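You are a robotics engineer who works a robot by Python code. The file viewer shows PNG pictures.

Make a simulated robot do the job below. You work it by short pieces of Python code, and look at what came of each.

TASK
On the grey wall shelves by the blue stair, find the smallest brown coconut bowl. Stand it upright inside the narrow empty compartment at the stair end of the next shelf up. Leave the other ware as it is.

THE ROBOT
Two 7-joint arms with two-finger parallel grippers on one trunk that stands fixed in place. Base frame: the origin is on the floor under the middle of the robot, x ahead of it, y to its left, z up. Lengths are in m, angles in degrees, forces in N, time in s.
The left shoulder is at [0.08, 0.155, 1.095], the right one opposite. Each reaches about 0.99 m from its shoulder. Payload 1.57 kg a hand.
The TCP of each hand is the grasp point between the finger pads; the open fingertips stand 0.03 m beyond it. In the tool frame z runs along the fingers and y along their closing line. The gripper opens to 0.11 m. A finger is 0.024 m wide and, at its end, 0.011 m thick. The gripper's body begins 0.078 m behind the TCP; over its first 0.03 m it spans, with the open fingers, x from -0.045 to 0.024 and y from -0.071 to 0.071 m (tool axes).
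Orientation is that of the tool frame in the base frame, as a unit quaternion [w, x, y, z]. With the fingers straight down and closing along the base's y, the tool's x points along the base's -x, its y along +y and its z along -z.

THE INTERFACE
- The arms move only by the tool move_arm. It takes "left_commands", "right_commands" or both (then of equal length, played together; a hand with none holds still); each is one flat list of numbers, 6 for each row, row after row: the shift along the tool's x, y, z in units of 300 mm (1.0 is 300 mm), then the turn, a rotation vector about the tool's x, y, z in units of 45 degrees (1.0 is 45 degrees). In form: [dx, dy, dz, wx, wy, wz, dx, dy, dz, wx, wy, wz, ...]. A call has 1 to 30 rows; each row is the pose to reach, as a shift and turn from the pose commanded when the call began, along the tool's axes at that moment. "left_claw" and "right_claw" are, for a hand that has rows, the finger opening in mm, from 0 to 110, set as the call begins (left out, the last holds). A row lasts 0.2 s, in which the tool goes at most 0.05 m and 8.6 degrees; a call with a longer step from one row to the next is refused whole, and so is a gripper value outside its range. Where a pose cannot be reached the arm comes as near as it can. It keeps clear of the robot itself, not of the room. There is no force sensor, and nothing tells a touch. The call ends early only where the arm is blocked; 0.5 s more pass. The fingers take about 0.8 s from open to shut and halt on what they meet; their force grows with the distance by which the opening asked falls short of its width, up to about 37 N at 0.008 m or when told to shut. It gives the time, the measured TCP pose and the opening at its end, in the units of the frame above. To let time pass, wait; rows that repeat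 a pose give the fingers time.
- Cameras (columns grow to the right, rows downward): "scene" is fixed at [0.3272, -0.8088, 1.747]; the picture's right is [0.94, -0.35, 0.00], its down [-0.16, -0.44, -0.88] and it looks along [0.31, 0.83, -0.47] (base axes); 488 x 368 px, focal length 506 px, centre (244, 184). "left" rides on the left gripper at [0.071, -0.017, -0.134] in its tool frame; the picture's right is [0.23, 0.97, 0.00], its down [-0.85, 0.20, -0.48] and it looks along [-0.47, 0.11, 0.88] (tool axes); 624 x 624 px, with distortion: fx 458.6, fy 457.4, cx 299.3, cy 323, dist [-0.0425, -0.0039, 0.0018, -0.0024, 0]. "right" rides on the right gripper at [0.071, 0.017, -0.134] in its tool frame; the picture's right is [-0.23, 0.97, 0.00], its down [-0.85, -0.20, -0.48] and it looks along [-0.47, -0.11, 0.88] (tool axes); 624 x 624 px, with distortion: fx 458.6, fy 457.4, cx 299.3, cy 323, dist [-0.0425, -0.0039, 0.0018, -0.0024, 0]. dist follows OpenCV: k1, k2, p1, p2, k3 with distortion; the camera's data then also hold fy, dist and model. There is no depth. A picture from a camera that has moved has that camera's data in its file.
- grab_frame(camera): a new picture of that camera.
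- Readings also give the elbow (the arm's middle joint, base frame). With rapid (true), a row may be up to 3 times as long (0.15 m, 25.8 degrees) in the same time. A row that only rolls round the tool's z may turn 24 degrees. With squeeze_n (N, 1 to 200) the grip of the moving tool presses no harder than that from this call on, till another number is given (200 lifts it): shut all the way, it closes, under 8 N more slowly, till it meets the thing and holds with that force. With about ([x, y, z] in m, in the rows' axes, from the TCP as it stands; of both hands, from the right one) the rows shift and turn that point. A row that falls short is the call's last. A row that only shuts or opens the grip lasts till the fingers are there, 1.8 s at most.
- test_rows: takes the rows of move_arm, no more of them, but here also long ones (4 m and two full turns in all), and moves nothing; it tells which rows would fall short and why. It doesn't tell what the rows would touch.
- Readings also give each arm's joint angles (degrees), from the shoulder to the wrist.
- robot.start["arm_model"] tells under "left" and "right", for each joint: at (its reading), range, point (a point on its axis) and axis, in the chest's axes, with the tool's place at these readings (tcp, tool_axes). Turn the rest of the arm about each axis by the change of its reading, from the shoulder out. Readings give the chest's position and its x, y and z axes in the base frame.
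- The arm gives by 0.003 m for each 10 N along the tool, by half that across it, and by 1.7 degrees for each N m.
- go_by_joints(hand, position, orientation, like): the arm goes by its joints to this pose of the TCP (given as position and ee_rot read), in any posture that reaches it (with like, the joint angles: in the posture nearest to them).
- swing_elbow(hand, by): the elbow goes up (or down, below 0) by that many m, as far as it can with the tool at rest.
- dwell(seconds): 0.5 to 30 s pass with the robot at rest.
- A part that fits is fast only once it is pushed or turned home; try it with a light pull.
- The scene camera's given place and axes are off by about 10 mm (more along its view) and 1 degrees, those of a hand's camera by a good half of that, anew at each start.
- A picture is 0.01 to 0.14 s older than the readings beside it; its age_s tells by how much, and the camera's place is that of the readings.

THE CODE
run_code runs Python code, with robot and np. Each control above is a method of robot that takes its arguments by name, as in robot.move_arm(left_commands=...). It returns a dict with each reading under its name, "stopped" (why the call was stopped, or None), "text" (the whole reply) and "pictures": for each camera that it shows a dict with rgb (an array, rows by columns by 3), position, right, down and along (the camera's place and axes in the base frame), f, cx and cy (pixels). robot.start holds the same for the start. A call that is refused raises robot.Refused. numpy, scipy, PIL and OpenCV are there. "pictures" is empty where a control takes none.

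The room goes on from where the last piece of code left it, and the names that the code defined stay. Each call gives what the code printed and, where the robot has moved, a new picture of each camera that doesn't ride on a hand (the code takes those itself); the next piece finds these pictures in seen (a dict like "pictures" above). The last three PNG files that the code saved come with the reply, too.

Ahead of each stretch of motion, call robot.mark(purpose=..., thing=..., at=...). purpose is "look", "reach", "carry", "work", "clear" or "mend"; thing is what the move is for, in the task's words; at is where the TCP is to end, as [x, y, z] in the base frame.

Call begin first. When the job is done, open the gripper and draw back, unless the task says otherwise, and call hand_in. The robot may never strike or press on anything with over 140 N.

Request:
begin()

```text
The code runs in /workdir/runs/start0.
t: 0.0
left_position: [0.4501, 0.246, 1.3745]
left_ee_rot: [0.0, 0.0, 1.0, 0.0]
left_gripper_width: 0.11
left_joint angles: [-2.8, 1.1, -3.9, 71.6, -9.5, 106.8, -3.9]
left_elbow: [0.1263, 0.2189, 1.4806]
right_position: [0.4261, -0.0808, 1.3736]
right_ee_rot: [0.0, 0.0, 1.0, 0.0]
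right_gripper_width: 0.1101
right_joint angles: [-24.4, 1.0, 0.0, 76.3, -8.7, 106.2, 22.2]
right_elbow: [0.1233, -0.1998, 1.4827]
chest position: [0.0829, 0.0001, 1.0956]
chest axes: [[1.0, 0.0, -0.0023], [0.0, 1.0, -0.0003], [0.0023, 0.0003, 1.0]]
at 0 s; pictures: scene
```

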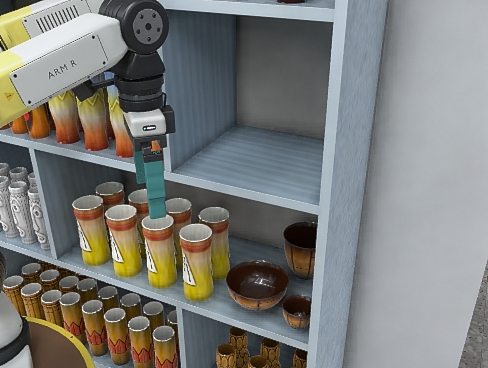

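```python
import pprint, os
from PIL import Image
s=robot.start
for k,v in s.items():
    if k!='pictures': print(k, pprint.pformat(v))
def save(p,name,scale=1):
    im=Image.fromarray(p['rgb'].astype(np.uint8))
    if scale!=1: im=im.resize((int(im.width*scale),int(im.height*scale)),Image.LANCZOS)
    im.save(name)
P={}
for c in ['scene','left','right']:
    r=robot.grab_frame(camera=c)
    p=r['pictures'][c];P[c]=p
    print(c,{k:v for k,v in p.items() if k!='rgb'})
    save(p,c+'0.png',3 if c=='scene' else 1.5)
```

```text
stopped None
text ('t: 0.0\n'
 'left_position: [0.4501, 0.246, 1.3745]\n'
 'left_ee_rot: [0.0, 0.0, 1.0, 0.0]\n'
 'left_gripper_width: 0.11\n'
 'left_joint angles: [-2.8, 1.1, -3.9, 71.6, -9.5, 106.8, -3.9]\n'
 'left_elbow: [0.1263, 0.2189, 1.4806]\n'
 'right_position: [0.4261, -0.0808, 1.3736]\n'
 'right_ee_rot: [0.0, 0.0, 1.0, 0.0]\n'
 'right_gripper_width: 0.1101\n'
 'right_joint angles: [-24.4, 1.0, 0.0, 76.3, -8.7, 106.2, 22.2]\n'
 'right_elbow: [0.1233, -0.1998, 1.4827]\n'
 'chest position: [0.0829, 0.0001, 1.0956]\n'
 'chest axes: [[1.0, 0.0, -0.0023], [0.0, 1.0, -0.0003], [0.0023, 0.0003, '
 '1.0]]')
t 0.0
left_position [0.4501, 0.246, 1.3745]
left_ee_rot [0.0, 0.0, 1.0, 0.0]
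left_gripper_width 0.11
left_joint angles [-2.8, 1.1, -3.9, 71.6, -9.5, 106.8, -3.9]
left_elbow [0.1263, 0.2189, 1.4806]
right_position [0.4261, -0.0808, 1.3736]
right_ee_rot [0.0, 0.0, 1.0, 0.0]
right_gripper_width 0.1101
right_joint angles [-24.4, 1.0, 0.0, 76.3, -8.7, 106.2, 22.2]
right_elbow [0.1233, -0.1998, 1.4827]
chest position [0.0829, 0.0001, 1.0956]
chest axes [[1.0, 0.0, -0.0023], [0.0, 1.0, -0.0003], [0.0023, 0.0003, 1.0]]
arm_model {'left': {'at': [-2.8, 1.09, -3.92, 71.64, -9.49, 106.79, -3.91],
          'axis': [[-0.0023, 0.159, 0.9873],
                   [0.0493, 0.9861, -0.1587],
                   [-0.0168, -0.1581, -0.9873],
                   [-0.0191, 0.9873, -0.1578],
                   [-0.9541, -0.0652, -0.2923],
                   [-0.0681, 0.9977, 0.0],
                   [-0.0035, -0.0002, 1.0]],
          'point': [[-0.0022, 0.1308, -0.1477],
                    [-0.0025, 0.1547, 0.0003],
                    [-0.0005, 0.1733, 0.1165],
                    [0.0426, 0.2173, 0.3868],
                    [0.1373, 0.2301, 0.4557],
                    [0.3629, 0.2456, 0.5248],
                    [0.3632, 0.2456, 0.4548]],
          'range': [[-129.0, 129.0],
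                    [-84.0, 118.0],
                    [-147.0, 147.0],
                    [2.0, 147.0],
                    [-164.0, 164.0],
                    [-115.0, 115.0],
                    [-172.0, 172.0]],
          'slides': [False, False, False, False, False, False, False],
          'tcp': [0.3638, 0.2456, 0.2818],
          'tool_axes': [[-1.0, 0.0001, -0.0035],
                        [0.0001, 1.0, 0.0002],
                        [0.0035, 0.0002, -1.0]]},
 'right': {'at': [-24.35, 1.04, 0.0, 76.29, -8.73, 106.22, 22.16],
           'axis': [[0.0023, 0.1596, -0.9872],
                    [-0.4126, 0.8994, 0.1444],
                    [0.0143, -0.1522, 0.9882],
                    [-0.4126, 0.8994, 0.1445],
                    [0.8882, 0.3621, 0.2827],
                    [-0.3772, 0.9261, -0.0011],
                    [0.0036, 0.0003, -1.0]],
           'point': [[-0.0022, -0.1314, -0.1478],
                     [-0.0025, -0.1553, 0.0003],
                     [-0.0008, -0.1732, 0.1165],
                     [0.0382, -0.1992, 0.3898],
                     [0.1293, -0.1683, 0.4578],
                     [0.3393, -0.0827, 0.5246],
                     [0.3396, -0.0827, 0.4546]],
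           'range': [[-129.0, 129.0],
                     [-84.0, 118.0],
                     [-147.0, 147.0],
                     [2.0, 147.0],
                     [-164.0, 164.0],
                     [-115.0, 115.0],
                     [-172.0, 172.0]],
           'slides': [False, False, False, False, False, False, False],
           'tcp': [0.3402, -0.0826, 0.2816],
           'tool_axes': [[-1.0, 0.0, -0.0036],
                         [0.0, 1.0, 0.0003],
                         [0.0036, 0.0003, -1.0]]}}
scene {'position': array([ 0.3272, -0.8088,  1.747 ]), 'right': array([ 0.9378, -0.3473,  0.    ]), 'down': array([-0.1624, -0.4387, -0.8838]), 'along': array([ 0.3069,  0.8288, -0.4678]), 'f': 505.5, 'cx': 244.0, 'cy': 184.0, 'age_s': 0.054}
left {'position': array([0.3784, 0.2296, 1.5085]), 'right': array([-0.2265,  0.974 , -0.    ]), 'down': array([0.8562, 0.1991, 0.4766]), 'along': array([ 0.4642,  0.1079, -0.8791]), 'f': 458.6, 'cx': 299.3, 'cy': 323.0, 'fy': 457.4, 'dist': array([-0.0425, -0.0039,  0.0018, -0.0024,  0.    ]), 'model': 'radial', 'age_s': 0.029}
right {'position': array([ 0.355 , -0.0664,  1.5085]), 'right': array([ 2.278e-01,  9.737e-01, -4.000e-04]), 'down': array([ 0.8561, -0.2002,  0.4766]), 'along': array([ 0.464 , -0.1089, -0.8792]), 'f': 458.6, 'cx': 299.3, 'cy': 323.0, 'fy': 457.4, 'dist': array([-0.0425, -0.0039,  0.0018, -0.0024,  0.    ]), 'model': 'radial', 'age_s': 0.039}
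at 0 s; pictures: scene0.png, left0.png, right0.png
```

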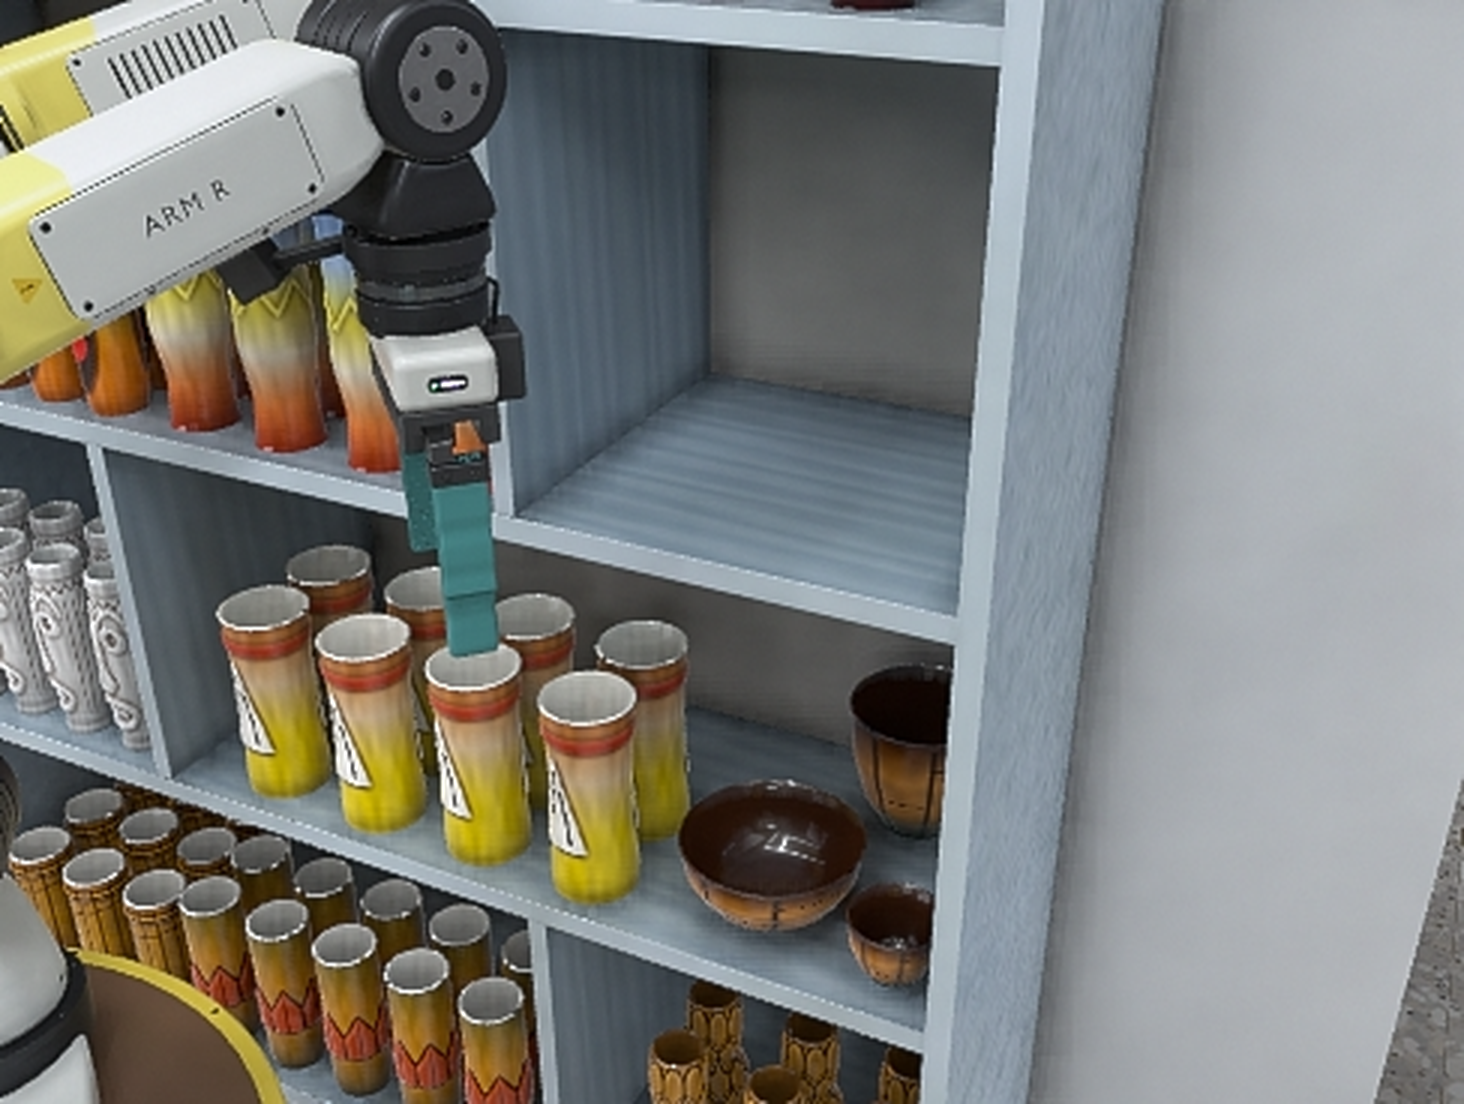

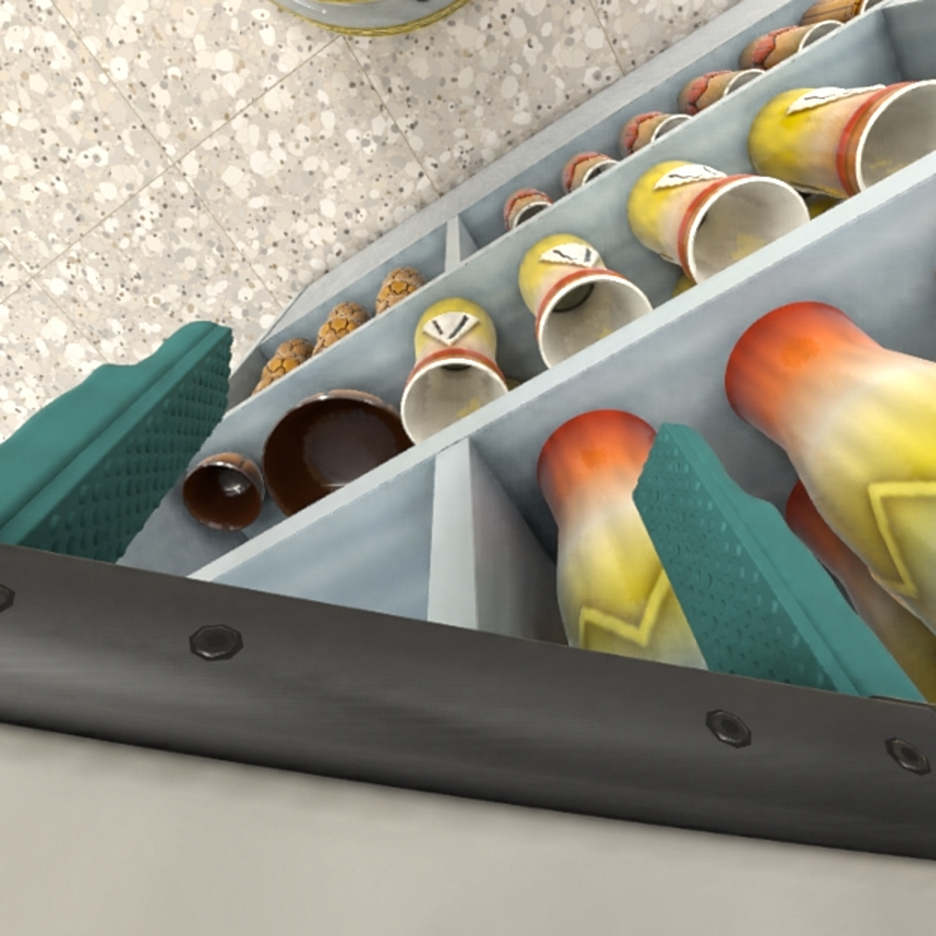

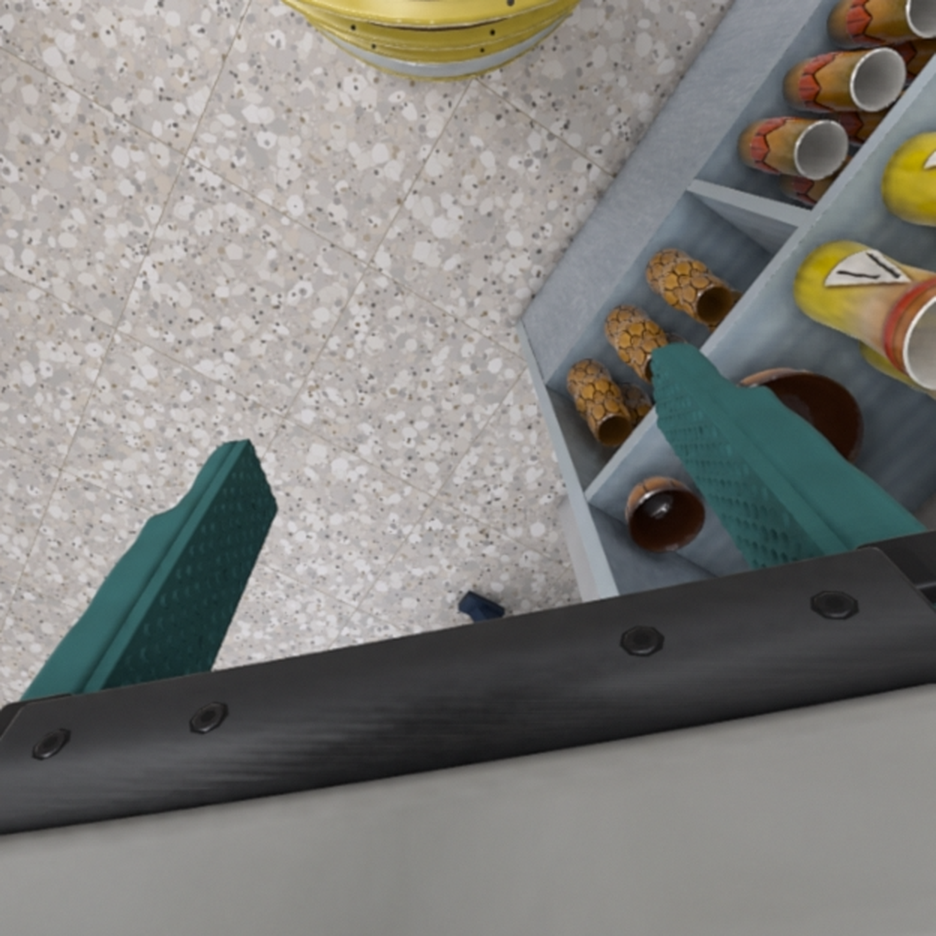

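```python
import cv2
from PIL import ImageDraw
from scipy.spatial.transform import Rotation as R
def Kd(p):
    K=np.array([[p['f'],0,p['cx']],[0,p.get('fy',p['f']),p['cy']],[0,0,1.]])
    return K,np.array(p.get('dist',np.zeros(5)),float)
def ray(p,u,v):
    K,d=Kd(p)
    x,y=cv2.undistortPoints(np.array([[[u,v]]],float),K,d)[0,0]
    w=x*p['right']+y*p['down']+p['along']
    return np.array(p['position']),w/np.linalg.norm(w)
def proj(p,X):
    K,d=Kd(p)
    X=np.atleast_2d(X)-p['position']
    C=np.stack([X@p['right'],X@p['down'],X@p['along']],1)
    return cv2.projectPoints(C,np.zeros(3),np.zeros(3),K,d)[0][:,0]
def tri(obs):
    A=np.zeros((3,3));b=np.zeros(3);rs=[ray(*o) for o in obs]
    for o,d in rs:
        M=np.eye(3)-np.outer(d,d);A+=M;b+=M@o
    X=np.linalg.solve(A,b)
    return X,[round(float(np.linalg.norm(np.cross(X-o,d))),4) for o,d in rs]
def onz(p,u,v,z):
    o,d=ray(p,u,v);return o+d*(z-o[2])/d[2]
def crop(p,box,name,sc=6,step=10,gain=1.0,pts=None):
    x0,y0,x1,y1=box
    a=p['rgb'][y0:y1,x0:x1].astype(float)
    a=255*(a/255)**(1/gain)
    im=Image.fromarray(a.clip(0,255).astype(np.uint8)).resize(((x1-x0)*sc,(y1-y0)*sc),Image.BICUBIC)
    d=ImageDraw.Draw(im)
    for x in range(-(-x0//step)*step,x1,step):
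        X=(x-x0+.5)*sc;d.line([X,0,X,8],fill=(255,255,0));d.text((X+2,8),str(x),fill=(255,255,0))
    for y in range(-(-y0//step)*step,y1,step):
        Y=(y-y0+.5)*sc;d.line([0,Y,8,Y],fill=(255,255,0));d.text((10,Y-5),str(y),fill=(255,255,0))
        for x in range(-(-x0//step)*step,x1,step):
            X=(x-x0+.5)*sc; d.point([X,Y],fill=(0,255,255)); d.point([X+1,Y],fill=(0,255,255)); d.point([X,Y+1],fill=(0,255,255)); d.point([X+1,Y+1],fill=(0,255,255))
    if pts is not None:
        for u,v in pts:
            X=(u-x0+.5)*sc;Y=(v-y0+.5)*sc;d.ellipse([X-1.5,Y-1.5,X+1.5,Y+1.5],fill=(0,255,0))
    im.save(name)
crop(P['scene'],(200,200,340,368),'a.png',7,gain=1.4)
crop(P['left'],(100,230,340,420),'b.png',5,gain=1.4)
crop(P['right'],(340,110,600,410),'c.png',4,20,gain=1.4)
```

```text
at 0 s; pictures: a.png, b.png, c.png
```

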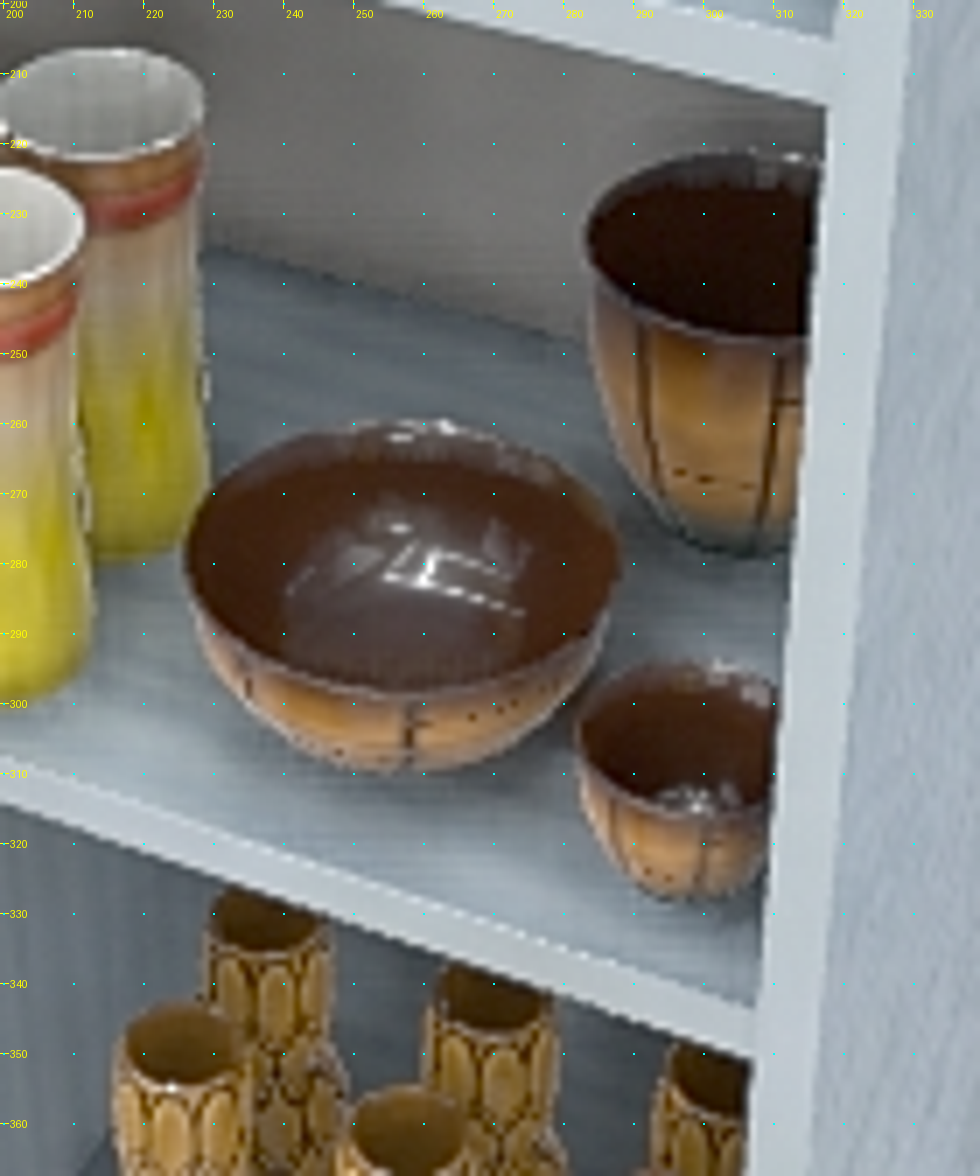

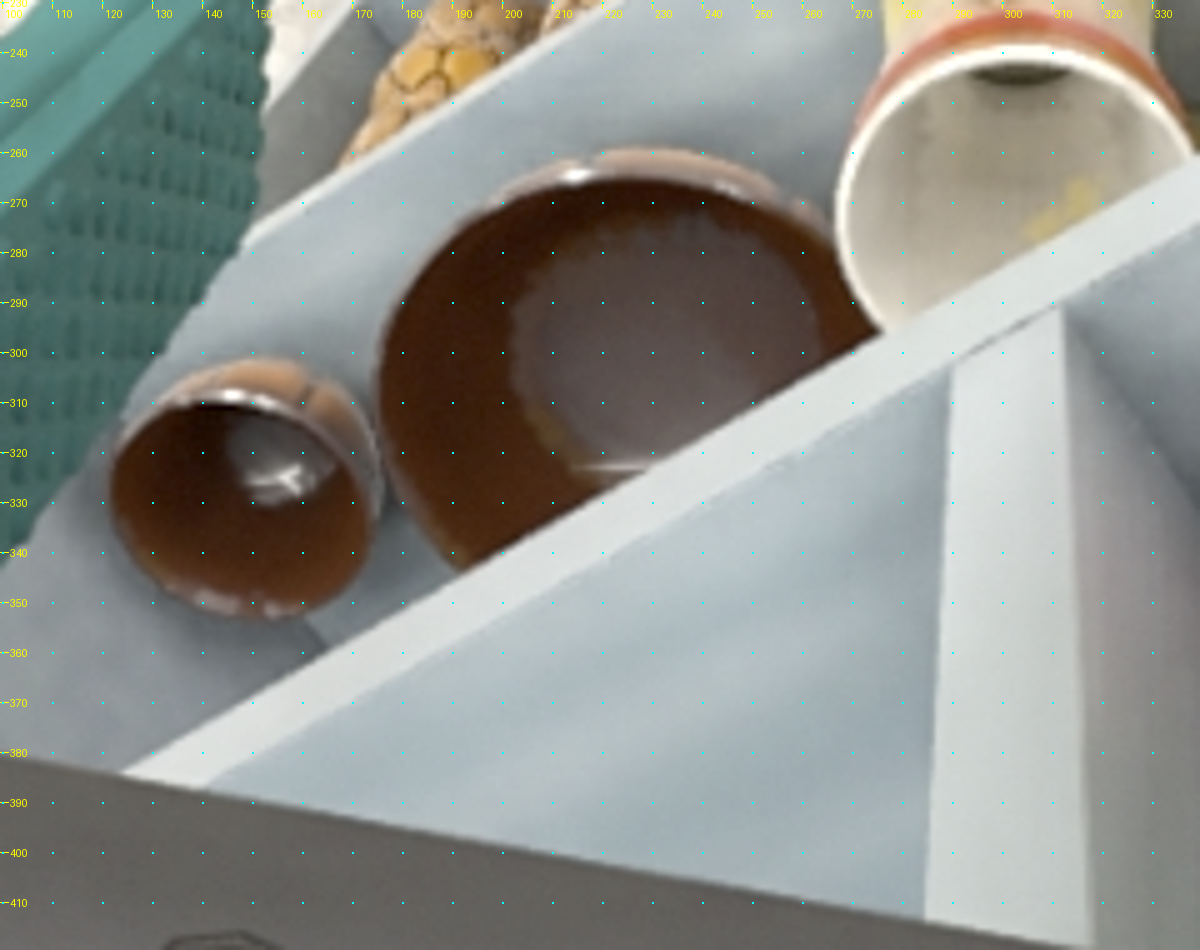

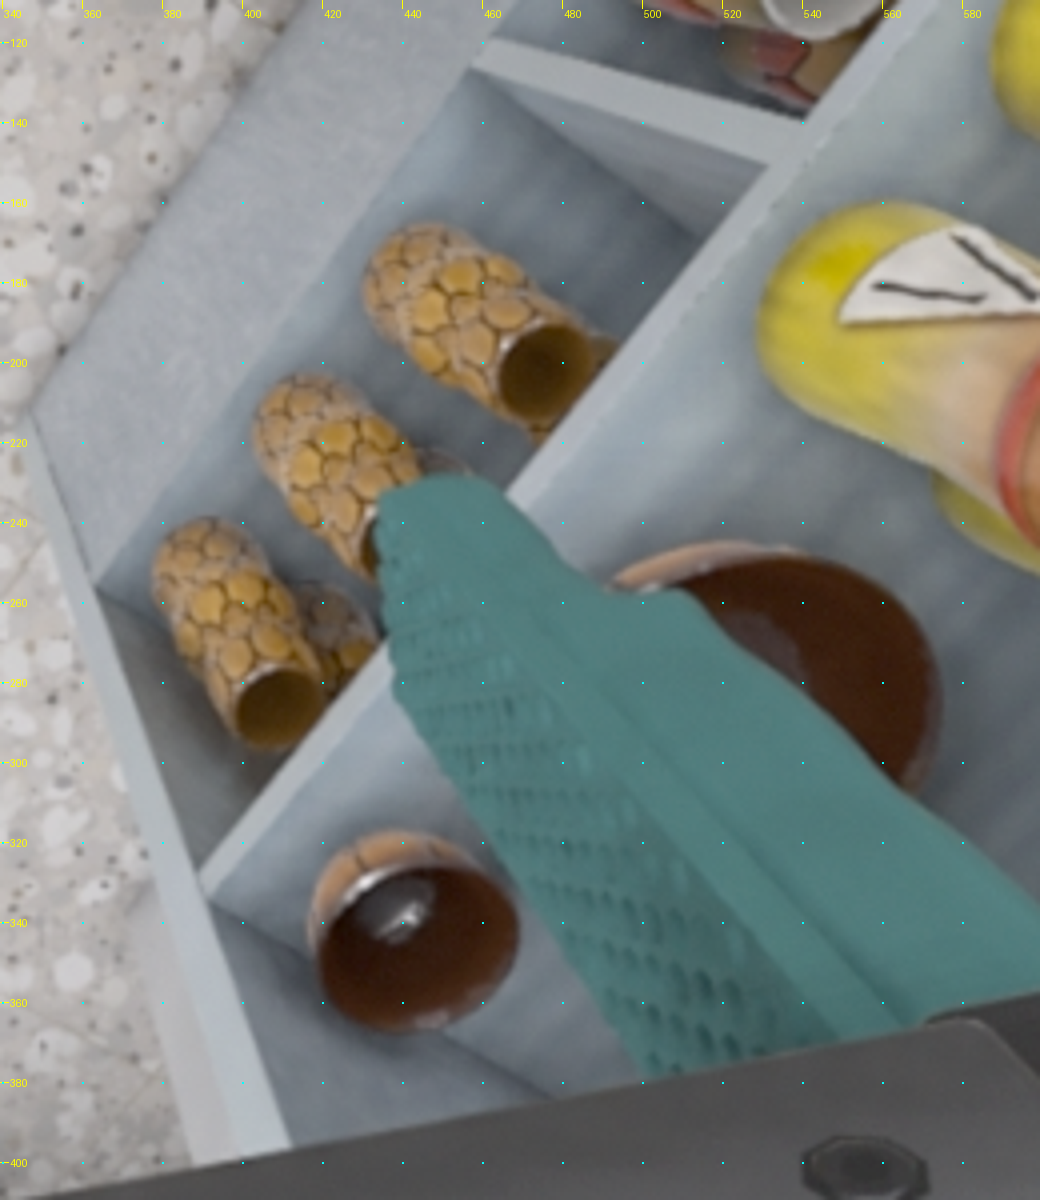

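```python
S,L,Rr=P['scene'],P['left'],P['right']
print('small rim',tri([(S,298,305),(L,148,330.5),(Rr,444,346.5)]))
print('small rim LR',tri([(L,148,330.5),(Rr,444,346.5)]))
print('big rim',tri([(S,257,279.5),(L,225,310)]))
print('corner lower shelf/right wall',tri([(S,307.5,344),(Rr,391.5,334.5)]))
print('divider bottom right',tri([(S,171,172),(L,290,303)]))
print('mug rim',tri([(S,195.5,232.5),(L,304,274)]))
print('lower divider top right',tri([(S,182.5,308),(Rr,532,150.5)]))
crop(P['scene'],(140,0,400,230),'a.png',5,10,gain=1.2)
crop(P['scene'],(0,100,220,368),'b.png',5,10,gain=1.2)
```

```text
small rim (array([0.79316048, 0.07510955, 0.86769504]), [0.0093, 0.007, 0.0028])
small rim LR (array([0.78483794, 0.0750576 , 0.87187624]), [0.002, 0.002])
big rim (array([0.72539001, 0.19066918, 0.88082281]), [0.0105, 0.0105])
corner lower shelf/right wall (array([0.79107699, 0.00121233, 0.80666534]), [0.0052, 0.0052])
divider bottom right (array([0.53057945, 0.25669572, 1.20828739]), [0.0075, 0.0075])
mug rim (array([0.58685355, 0.28204884, 1.00847783]), [0.0089, 0.0089])
lower divider top right (array([0.53271666, 0.25484825, 0.79119091]), [0.0079, 0.0079])
at 0 s; pictures: a.png, b.png
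```

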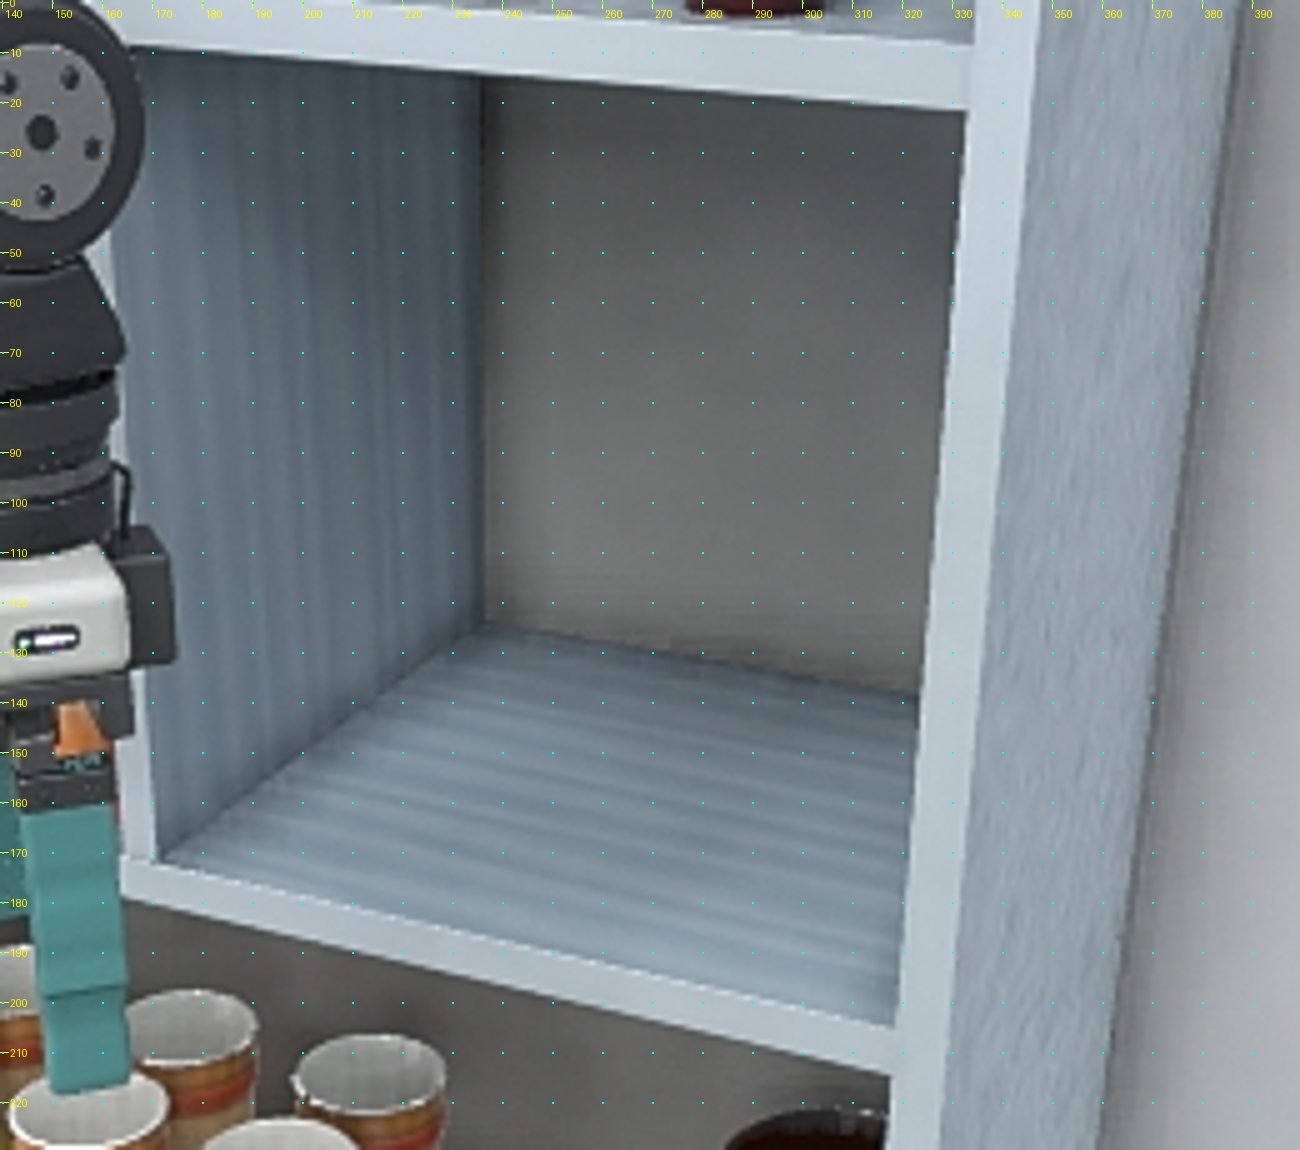

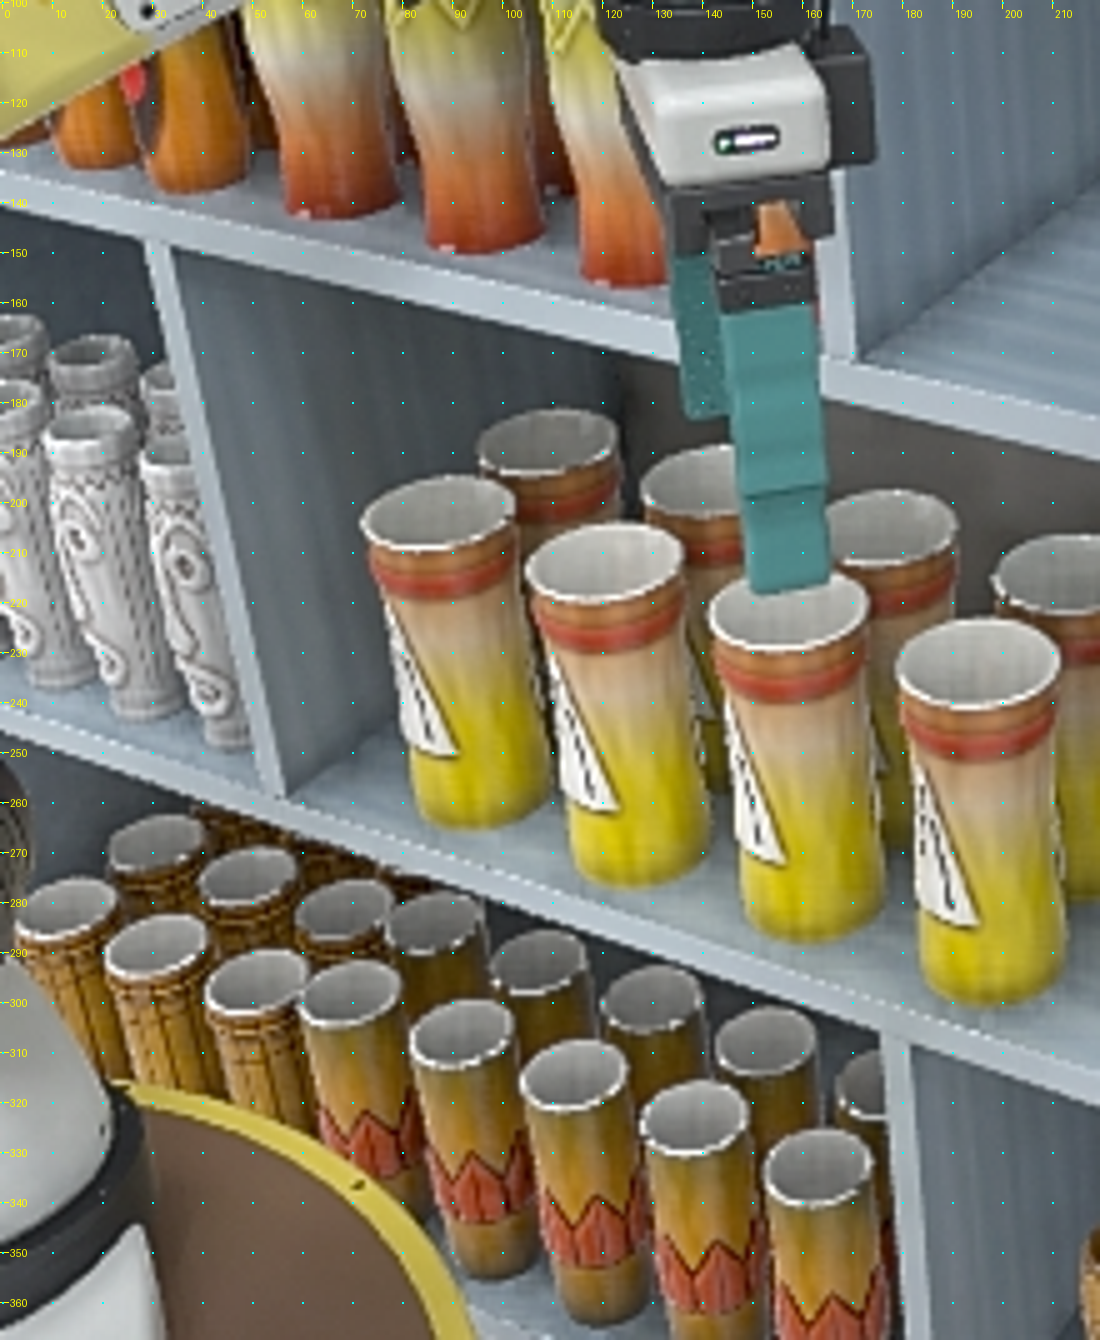

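```python
from scipy.optimize import least_squares
def adj(p,e,toolR=None):
    q=dict(p);M=np.stack([p['right'],p['down'],p['along']],1)
    M2=M@R.from_rotvec(np.radians(e[3:])).as_matrix()
    q['position']=np.array(p['position'])+M@e[:3]
    q['right'],q['down'],q['along']=M2.T
    return q
names=['ox','oy','th','z1','z2','z3','t','wd','td','tw','D','bs','bd','bz','br','Bs','Bd','Bz','Br']
x0=[.79,0.,45.5,.81,1.21,1.56,.02,.365,.02,.025,.3,-.052,.053,.868,.04,-.18,.09,.88,.08]
# shelf coords: s along the front toward the right end (0 at inner face of right wall), d depth, z
def frame(g):
    th=np.radians(g['th']);n=np.array([np.cos(th),np.sin(th),0]);r=np.array([np.sin(th),-np.cos(th),0])
    return np.array([g['ox'],g['oy'],0]),r,n
def W(g,s,d,z):
    o,r,n=frame(g);return o+s*r+d*n+np.array([0,0,z])
def lines(g):
    o,r,n=frame(g);Z=np.array([0,0,1.])
    return dict(u_top=(W(g,0,0,g['z2']),r),u_bot=(W(g,0,0,g['z2']-g['t']),r),l_top=(W(g,0,0,g['z1']),r),l_bot=(W(g,0,0,g['z1']-g['t']),r),
      w_in=(W(g,0,0,1),Z),w_out=(W(g,g['tw'],0,1),Z),d_r=(W(g,-g['wd'],0,1),Z),d_l=(W(g,-g['wd']-g['td'],0,1),Z),
      d_back=(W(g,-g['wd'],g['D'],1),Z),t_bot=(W(g,0,0,g['z3']),r),u_back=(W(g,0,g['D'],g['z2']),r),
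      d_floor=(W(g,-g['wd'],0,g['z2']),n),w_floor=(W(g,0,0,g['z1']),n),l_back=(W(g,0,g['D'],g['z1']),r),w_ufloor=(W(g,0,0,g['z2']),n))
LO={'S':dict(u_top=[(172,172.3),(318.5,205.3),(0,133.5)],u_bot=[(170,179.7),(317.5,214.3),(0,140.5)],l_top=[(307,344),(200,307.5),(56,259.5),(0,241.3)],
  l_bot=[(306.5,350.7),(200,314)],w_in=[(332.7,21.5),(318.8,205),(307.5,344)],w_out=[(346.3,5),(327.7,225),(316,365)],d_r=[(170.5,171)],d_back=[(236,124),(236,15)],
  t_bot=[(166,8.5),(332.5,21.5)],u_back=[(236,124),(323,138.5)],d_floor=[(171,172),(236,124)],l_back=[(229,234.5),(283,248.5)]),
 'L':dict(u_top=[(140,387.3),(290,303),(311.5,290.5)],u_bot=[(123.5,384),(276,296.5),(339,260.5)],d_r=[(290,303),(284,413)],d_l=[(311.5,290.5),(318,418)],l_top=[(149,278),(220,233)],w_floor=[(165,359),(160,354)]),
 'R':dict(l_top=[(391.5,334.5),(470,238),(572,112)],l_bot=[(389,328.5),(466,233),(563,112)],w_in=[(391.5,334.5),(412.5,396),(363.5,256.5)],w_floor=[(392,335),(480,385)])}
CO={'S':dict(b=[(281.8,305),(290,296),(300,294),(288,313),(298,316),(308,314)],B=[(225.7,279),(288,279),(257,259.5),(257,299.5),(235,293),(280,292),(235,265.5)]),
 'L':dict(b=[(121.3,327),(146,307),(174.5,332),(154,353),(130,346),(165,314),(130,312)],B=[(174.7,307),(222,263),(185,280),(192,343),(260,274)]),
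 'R':dict(b=[(418,347),(445,324.5),(469.3,342),(438,367.3),(460,360),(428,330)],B=[(575,285),(560,257),(535,247.5),(569,303)])}
CAM={'S':(S,'S'),'L':(L,'L'),'R':(Rr,'R')}
PT=[]
def resid(x,verbose=False):
    g=dict(zip(names,x));E={k:x[len(names)+6*i:len(names)+6*i+6] for i,k in enumerate('SLR')}
    out=[];ln=lines(g)
    for k,(p,ek) in CAM.items():
        q=adj(p,E[ek])
        for nm,pts in LO.get(k,{}).items():
            a,u=ln[nm];N=np.cross(a-q['position'],u);N/=np.linalg.norm(N)
            e=[ray(q,*pt)[1]@N*q['f'] for pt in pts];out+=[v/0.7 for v in e]
            if verbose:print(k,nm,np.round(e,1))
        for nm,pts in CO.get(k,{}).items():
            c=W(g,g[nm+'s'],g[nm+'d'],g[nm+'z']);t=np.linspace(0,2*np.pi,721)
            uv=proj(q,c+g[nm+'r']*np.stack([np.cos(t),np.sin(t),0*t],1));cc=proj(q,c)[0];e=[]
            for pt in pts:
                pt=np.array(pt,float);i=np.argmin(np.linalg.norm(uv[:-1]-pt,axis=1));tt=uv[i+1]-uv[i-1 if i else -2];nn=np.array([tt[1],-tt[0]])/np.linalg.norm(tt)
                e.append((pt-uv[i])@nn)
            out+=[v/0.7 for v in e]
            if verbose:print(k,nm,np.round(e,1))
        for kk,X,uv,sg in PT:
            if kk==k:
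                e=proj(q,X)[0]-uv;out+=list(e/sg)
                if verbose:print(k,'pt',np.round(e,1))
    out+=list(E['S']/np.array([.006,.006,.01,.6,.6,.6]))+list(E['L']/np.array([.0035]*3+[.35]*3))+list(E['R']/np.array([.0035]*3+[.35]*3))
    return np.array(out)
sol=least_squares(resid,np.r_[x0,np.zeros(18)],x_scale='jac',loss='soft_l1',f_scale=2)
def report(sol):
    sd=np.sqrt(np.diag(np.linalg.inv(sol.jac.T@sol.jac)))
    for k,v,e in zip(names,sol.x,sd):print(k,round(v,4),'+-',round(e,4))
    print(sol.x[len(names):].reshape(3,6).round(4))
resid(sol.x,True);report(sol)
G=dict(zip(names,sol.x));print(W(G,G['bs'],G['bd'],G['bz']))
```

```text
S u_top [ 0.2  0.5 -0.2]
S u_bot [-0.6 -0.1 -0.5]
S l_top [ 0.6 -0.   0.1  0.6]
S l_bot [ 0.3 -0.1]
S w_in [ 0.1  0.3 -0.4]
S w_out [-0.6  0.1  0.7]
S d_r [-0.7]
S d_back [-0.3  0.8]
S t_bot [ 0. -0.]
S u_back [0.5 0.2]
S d_floor [-0.1  0.2]
S l_back [ 0.1 -0.2]
S b [ 0.2  1.1 -0.1  0.3  0.4  0.9]
S B [-0.3 -0.7 -0.7 -0.4  0.1  0.4 -0.1]
L u_top [-0.5 -0.6 -0.3]
L u_bot [0.3 0.5 0.6]
L d_r [-0.5  0.4]
L d_l [-0.  0.]
L l_top [0.5 0.1]
L w_floor [0.  0.3]
L b [-0.1 -0.5 -0.1  0.1 -1.1 -1.   0.7]
L B [ 0.   0.   0.2  0.  -0.1]
R l_top [-0.4  0.   0. ]
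R l_bot [-0.6 -0.2 -0.2]
R w_in [-0.3  0.2 -0. ]
R w_floor [ 0.1 -0.4]
R b [-0.2  0.6  0.   0.2  0.2 -0.5]
R B [-0.9  0.5 -0.2  1.4]
ox 0.78 +- 0.0049
oy -0.0009 +- 0.0031
th 44.9764 +- 0.2344
z1 0.8156 +- 0.0083
z2 1.2093 +- 0.0051
z3 1.579 +- 0.0042
t 0.0236 +- 0.0009
wd 0.3619 +- 0.0035
td 0.0185 +- 0.0006
tw 0.0228 +- 0.0013
D 0.3474 +- 0.004
bs -0.0492 +- 0.0011
bd 0.0584 +- 0.0013
bz 0.8739 +- 0.0078
br 0.042 +- 0.0006
Bs -0.1817 +- 0.002
Bd 0.097 +- 0.0017
Bz 0.8846 +- 0.0078
Br 0.082 +- 0.0011
[[ 9.000e-04  3.900e-03  3.700e-03 -2.160e-02 -6.772e-01 -1.749e-01]
 [-4.000e-04  7.000e-04  3.000e-03 -2.540e-01 -1.309e-01  2.200e-02]
 [-3.000e-04 -3.000e-04 -4.900e-03 -4.750e-02 -1.880e-02  5.380e-02]]
[0.78659398 0.07514575 0.87388078]
at 0 s; pictures: none, as the robot has not moved
```

```python
EE={k:sol.x[len(names)+6*i:len(names)+6*i+6] for i,k in enumerate('SLR')}
Sa,La,Ra=adj(S,EE['S']),adj(L,EE['L']),adj(Rr,EE['R'])
def bowlpts(c,Rb,H,p=2,q=2,n=36,hs=(0,.25,.5,.7,.85,.95)):
    out=[]
    for h in hs:
        r=Rb*(1-h**p)**(1/q);t=np.linspace(0,2*np.pi,n,endpoint=False)
        out.append(c+np.stack([r*np.cos(t),r*np.sin(t),-h*H+0*t],1))
    return np.vstack(out)
cb=W(G,G['bs'],G['bd'],G['bz']);B=bowlpts(cb,G['br'],G['bz']-G['z1']+.003)
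crop(S,(272,285,322,338),'a.png',16,gain=1.5,pts=proj(Sa,B))
crop(Rr,(405,308,480,378),'b.png',12,gain=1.5,pts=proj(Ra,B))
crop(S,(272,285,322,338),'c.png',16,gain=1.5)
# arm model
AM=robot.start['arm_model'];CH=np.array(robot.start['chest position']);CA=np.array(robot.start['chest axes']).T
def fk(h,q):
    m=AM[h];Rm=np.eye(3);t=np.zeros(3);pts=[];axs=[]
    for i in range(7):
        a=np.array(m['axis'][i]);a=a/np.linalg.norm(a);p=np.array(m['point'][i])
        pts.append(CH+CA@(Rm@p+t));axs.append(CA@Rm@a)
        Ri=R.from_rotvec(a*np.radians(q[i]-m['at'][i])).as_matrix()
        t=Rm@(p-Ri@p)+t;Rm=Rm@Ri
    return CH+CA@(Rm@np.array(m['tcp'])+t),CA@Rm@np.array(m['tool_axes']).T,np.array(pts),np.array(axs)
print(fk('right',AM['right']['at'])[:3])
def toS(X):
    o,r,n=frame(G);X=np.array(X)-o;return np.stack([X@r,X@n,X[...,2]],-1)
def toolR(phi,lean):
    o,r,n=frame(G);Z=np.array([0,0,1.]);ph,a=np.radians([phi,lean])
    u=-n*np.cos(ph)-r*np.sin(ph);z=-u*np.sin(a)-Z*np.cos(a);x=np.cross(Z,-u);y=np.cross(z,x)
    return np.stack([x,y,z],1),u
def ik(h,p,Rt,q0):
    lo,hi=np.array(AM[h]['range']).T
    def f(q):
        a,b,_,_=fk(h,q);return np.r_[(a-p)*1000,R.from_matrix(b@Rt.T).as_rotvec()*300,(q-q0)*.002]
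    s=least_squares(f,np.clip(q0,lo+.1,hi-.1),bounds=(lo,hi));return s.x,np.linalg.norm(s.fun[:6])
for h in ['right','left']:
    q=np.array(AM[h]['at'])
    for (s_,d_,z_,phi,lean) in [(G['bs'],G['bd'],.868,28,15),(-.2,.085,1.275,28,15),(-.2,.085,1.275,10,15),(-.2,.10,1.275,10,15),(-.2,.10,1.275,10,22)]:
        Rt,u=toolR(phi,lean);p=W(G,s_,d_,z_)+u*.04
        q,e=ik(h,p,Rt,q);pts=fk(h,q)[2]
        print(h,q.round(0),round(e,1),'elbow',pts[3].round(3),'wrist',toS(pts[5]).round(3))
```

```text
(array([ 0.42374768, -0.08241552,  1.37644232]), array([[-1.00000828e+00,  6.90000000e-07,  1.30000000e-03],
       [-1.08000000e-06,  1.00000009e+00,  0.00000000e+00],
       [-1.30000000e-03,  0.00000000e+00, -1.00000837e+00]]), array([[ 0.08036006, -0.13134434,  0.94784448],
       [ 0.08040069, -0.15519991,  1.09595234],
       [ 0.08236795, -0.17306505,  1.2121538 ],
       [ 0.12199654, -0.19898306,  1.4853719 ],
       [ 0.21325294, -0.16806266,  1.5531531 ],
       [ 0.42340658, -0.08244262,  1.61944442],
       [ 0.42354558, -0.08246362,  1.54944373]]))
right [-29.  60. -20.  73.  13.  37.  83.] 0.0 elbow [ 0.398 -0.021  1.287] wrist [-0.098 -0.033  1.103]
right [-42.  51. -24.  24.   8.  97. 101.] 0.0 elbow [0.334 0.013 1.346] wrist [-0.248 -0.006  1.51 ]
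right [-39.  49. -20.  27.   9.  95.  82.] 0.0 elbow [ 0.337 -0.005  1.354] wrist [-0.218 -0.016  1.51 ]
right [-35.  56.  -3.  12.  -4. 102.  86.] 4.7 elbow [0.366 0.006 1.314] wrist [-0.219 -0.007  1.507]
right [-34.  60. -27.   2.  19. 103.  85.] 15.5 elbow [0.384 0.004 1.29 ] wrist [-0.218 -0.012  1.51 ]
left [ -5.  54.   8.  80. -36.  40. -38.] 0.0 elbow [0.418 0.151 1.299] wrist [-0.098 -0.032  1.103]
left [  4.  22.  14.  65. -21.  81. -64.] 0.0 elbow [0.26  0.213 1.442] wrist [-0.248 -0.006  1.51 ]
left [ -2.  24.  11.  61. -24.  86. -45.] 0.0 elbow [0.277 0.195 1.435] wrist [-0.218 -0.016  1.51 ]
left [ -1.  26.  10.  58. -24.  86. -46.] 0.0 elbow [0.288 0.197 1.428] wrist [-2.18e-01 -1.00e-03  1.51e+00]
left [ -3.  22.  10.  67. -29.  78. -42.] 0.0 elbow [0.262 0.195 1.443] wrist [-0.223 -0.029  1.5  ]
at 0 s; pictures: a.png, b.png, c.png
```

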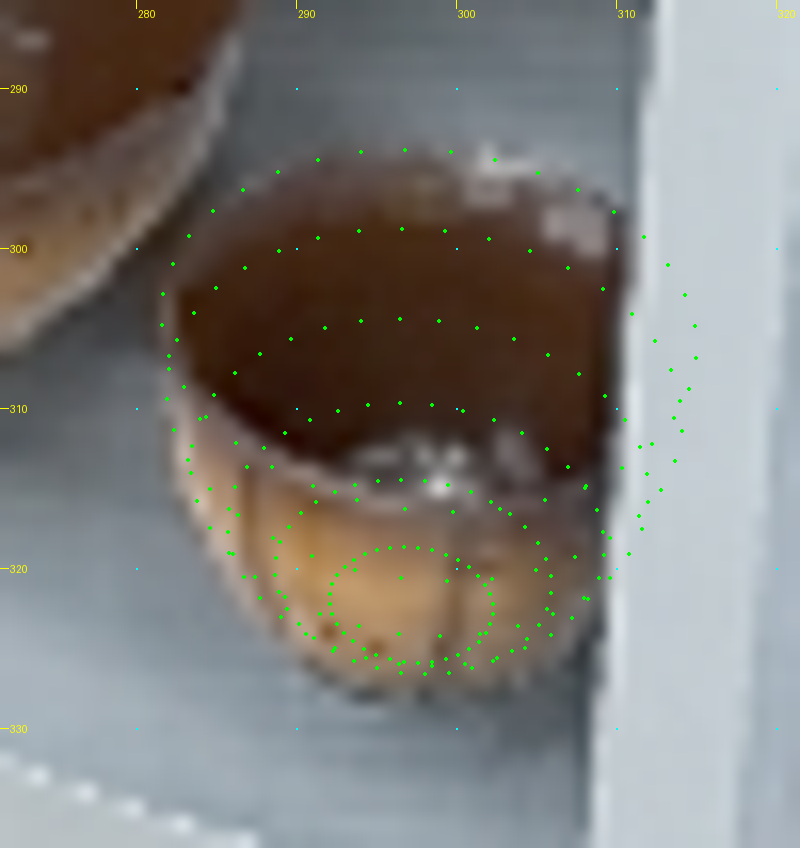

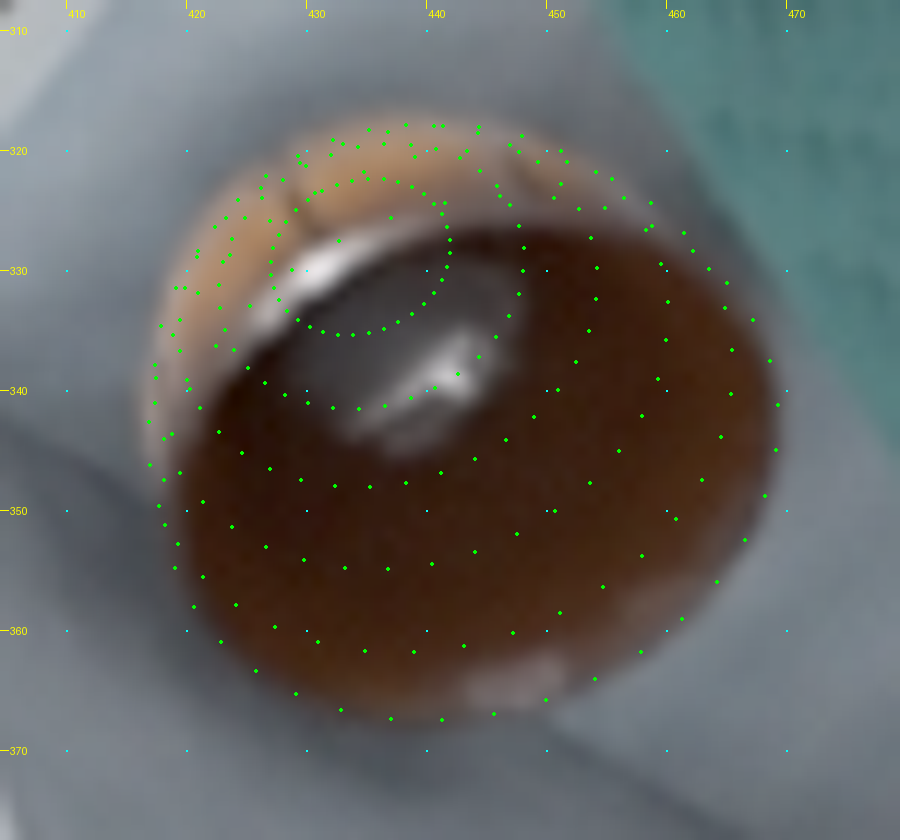

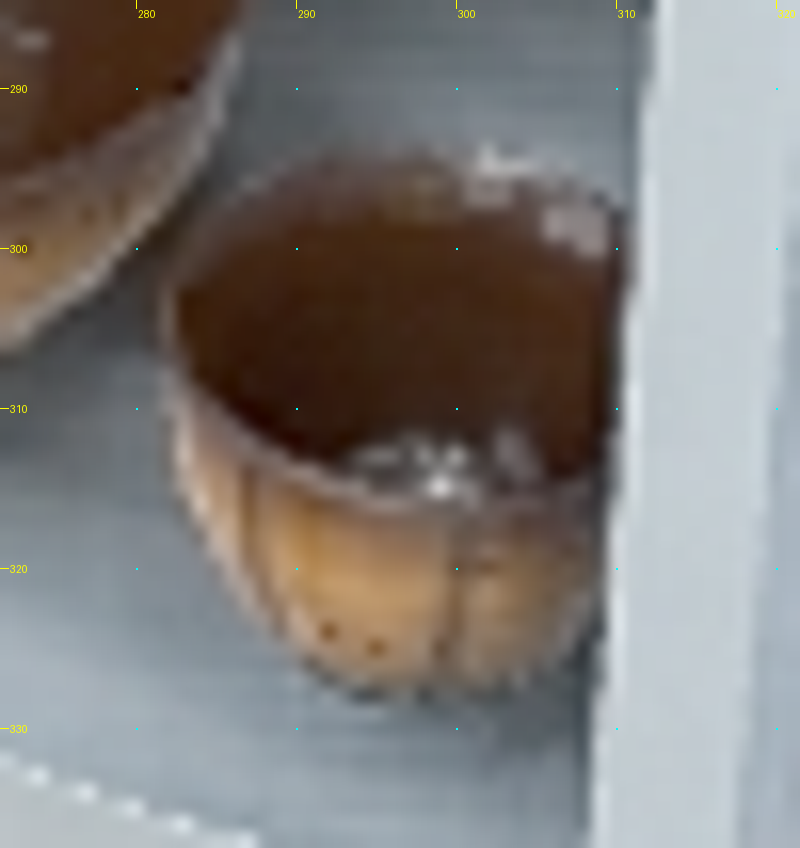

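```python
from scipy.spatial.transform import Slerp
def q2R(q):return R.from_quat([q[1],q[2],q[3],q[0]]).as_matrix()
cmd=[np.array(robot.start['right_position'],float),q2R(robot.start['right_ee_rot'])]
def rows_for(poses,base=None):
    p0,R0=base or cmd;out=[]
    for p,Rt in poses:
        out+=list(R0.T@(p-p0)/.3)+list(R.from_matrix(R0.T@Rt).as_rotvec()/np.radians(45))
    return [float(v) for v in out]
def path(way,n,base=None,smooth=0):
    "eased path through waypoints, corners rounded by 'smooth' (m)"
    way=[tuple(base or cmd)]+list(way)
    Ps=np.array([w[0] for w in way]);Rs=R.from_matrix([w[1] for w in way])
    seg=[max(np.linalg.norm(Ps[i+1]-Ps[i]),(Rs[i].inv()*Rs[i+1]).magnitude()*.3,1e-6) for i in range(len(way)-1)]
    c=np.r_[0,np.cumsum(seg)];sl=Slerp(c,Rs);out=[]
    for k in range(1,n+1):
        t=k/n;s=c[-1]*(0.75*(1-np.cos(np.pi*t))/2+0.25*t);s=min(s,c[-1])
        w=min(smooth,s,c[-1]-s);ss=np.linspace(s-w,s+w,21)
        out.append((np.array([np.interp(ss,c,Ps[:,j]).mean() for j in range(3)]),sl(s).as_matrix()))
    return out
def steps(poses):
    a=[tuple(cmd)]+poses
    return max(np.linalg.norm(a[i+1][0]-a[i][0]) for i in range(len(poses))),max(np.degrees(R.from_matrix(a[i][1].T@a[i+1][1]).magnitude()) for i in range(len(poses)))
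def go(poses,**kw):
    global last
    last=robot.move_arm(right_commands=rows_for(poses),**kw)
    print(last['text'])
    cmd[0],cmd[1]=poses[-1][0].copy(),poses[-1][1].copy()
    print('stopped',last['stopped'],'err mm',((np.array(last['right_position'])-cmd[0])*1000).round(1))
    return last
PHI=28
R15,u=toolR(PHI,15);R30,_=toolR(PHI,30);R20,_=toolR(PHI,20)
rim=cb+u*.040
pre=(rim-R30[:,2]*.11,R30)
over=(rim-R20[:,2]*.04,R20)
grasp=(rim+R15[:,2]*.004,R15)
o_,r_,n_=frame(G);Z=np.array([0,0,1.])
def held(s,d,zb):return (grasp[0]+W(G,s,d,zb)-W(G,G['bs'],G['bd'],G['z1']),R15)
route=[pre,over,grasp,held(-.055,.05,.83),held(-.09,-.09,.85),held(-.17,-.09,1.235),held(-.17,.085,1.222),held(-.17,.085,1.209)]
print(robot.test_rows(right_commands=rows_for(route))['text'])
pp=path([pre],17);print(steps(pp));print(robot.test_rows(right_commands=rows_for(pp))['text'])
```

```text
right hand would fall short: row 7 (row 7: the arm is stretched; short by 0.007 m and 0.0 degrees; another posture of the arm reaches the last pose)
(np.float64(0.04218156387665553), np.float64(6.556941397366176))
every row is in reach
at 0 s; pictures: scene
```

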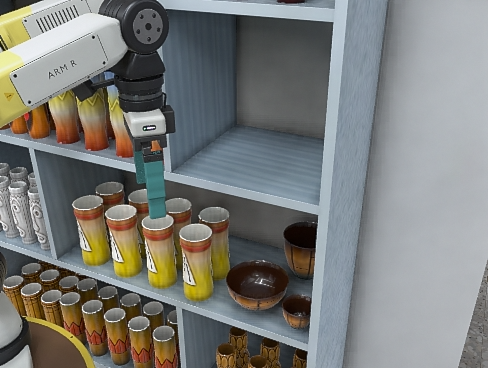

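```python
def heldp(s,d,zb,phi,lean=15):
    Rt,uu=toolR(phi,lean);return (W(G,s,d,zb+G['bz']-G['z1'])+uu*.04+Rt[:,2]*.004,Rt)
for s,d,phi in [(-.2,.08,28),(-.2,.08,12),(-.2,.09,12),(-.18,.08,15),(-.22,.09,10),(-.22,.1,10),(-.2,.07,15)]:
    rt=route[:5]+[heldp(s,-.09,1.235,phi),heldp(s,d,1.222,phi),heldp(s,d,1.209,phi)]
    print(s,d,phi,robot.test_rows(right_commands=rows_for(rt))['text'])
lb=[np.array(robot.start['left_position'],float),q2R(robot.start['left_ee_rot'])]
rt=[(W(G,-.25,-.13,1.15),toolR(35,15)[0])]+route[:5]+[heldp(-.18,-.09,1.235,28),heldp(-.18,.11,1.222,28)]
print('left',robot.test_rows(left_commands=rows_for(rt,lb))['text'])
```

```text
-0.2 0.08 28 every row is in reach
-0.2 0.08 12 every row is in reach
-0.2 0.09 12 every row is in reach
-0.18 0.08 15 every row is in reach
-0.22 0.09 10 every row is in reach
-0.22 0.1 10 right hand would fall short: row 7 (row 7: the arm is stretched; short by 0.007 m and 0.0 degrees; another posture of the arm reaches the last pose)
-0.2 0.07 15 every row is in reach
left every row is in reach
at 0 s; pictures: scene
```

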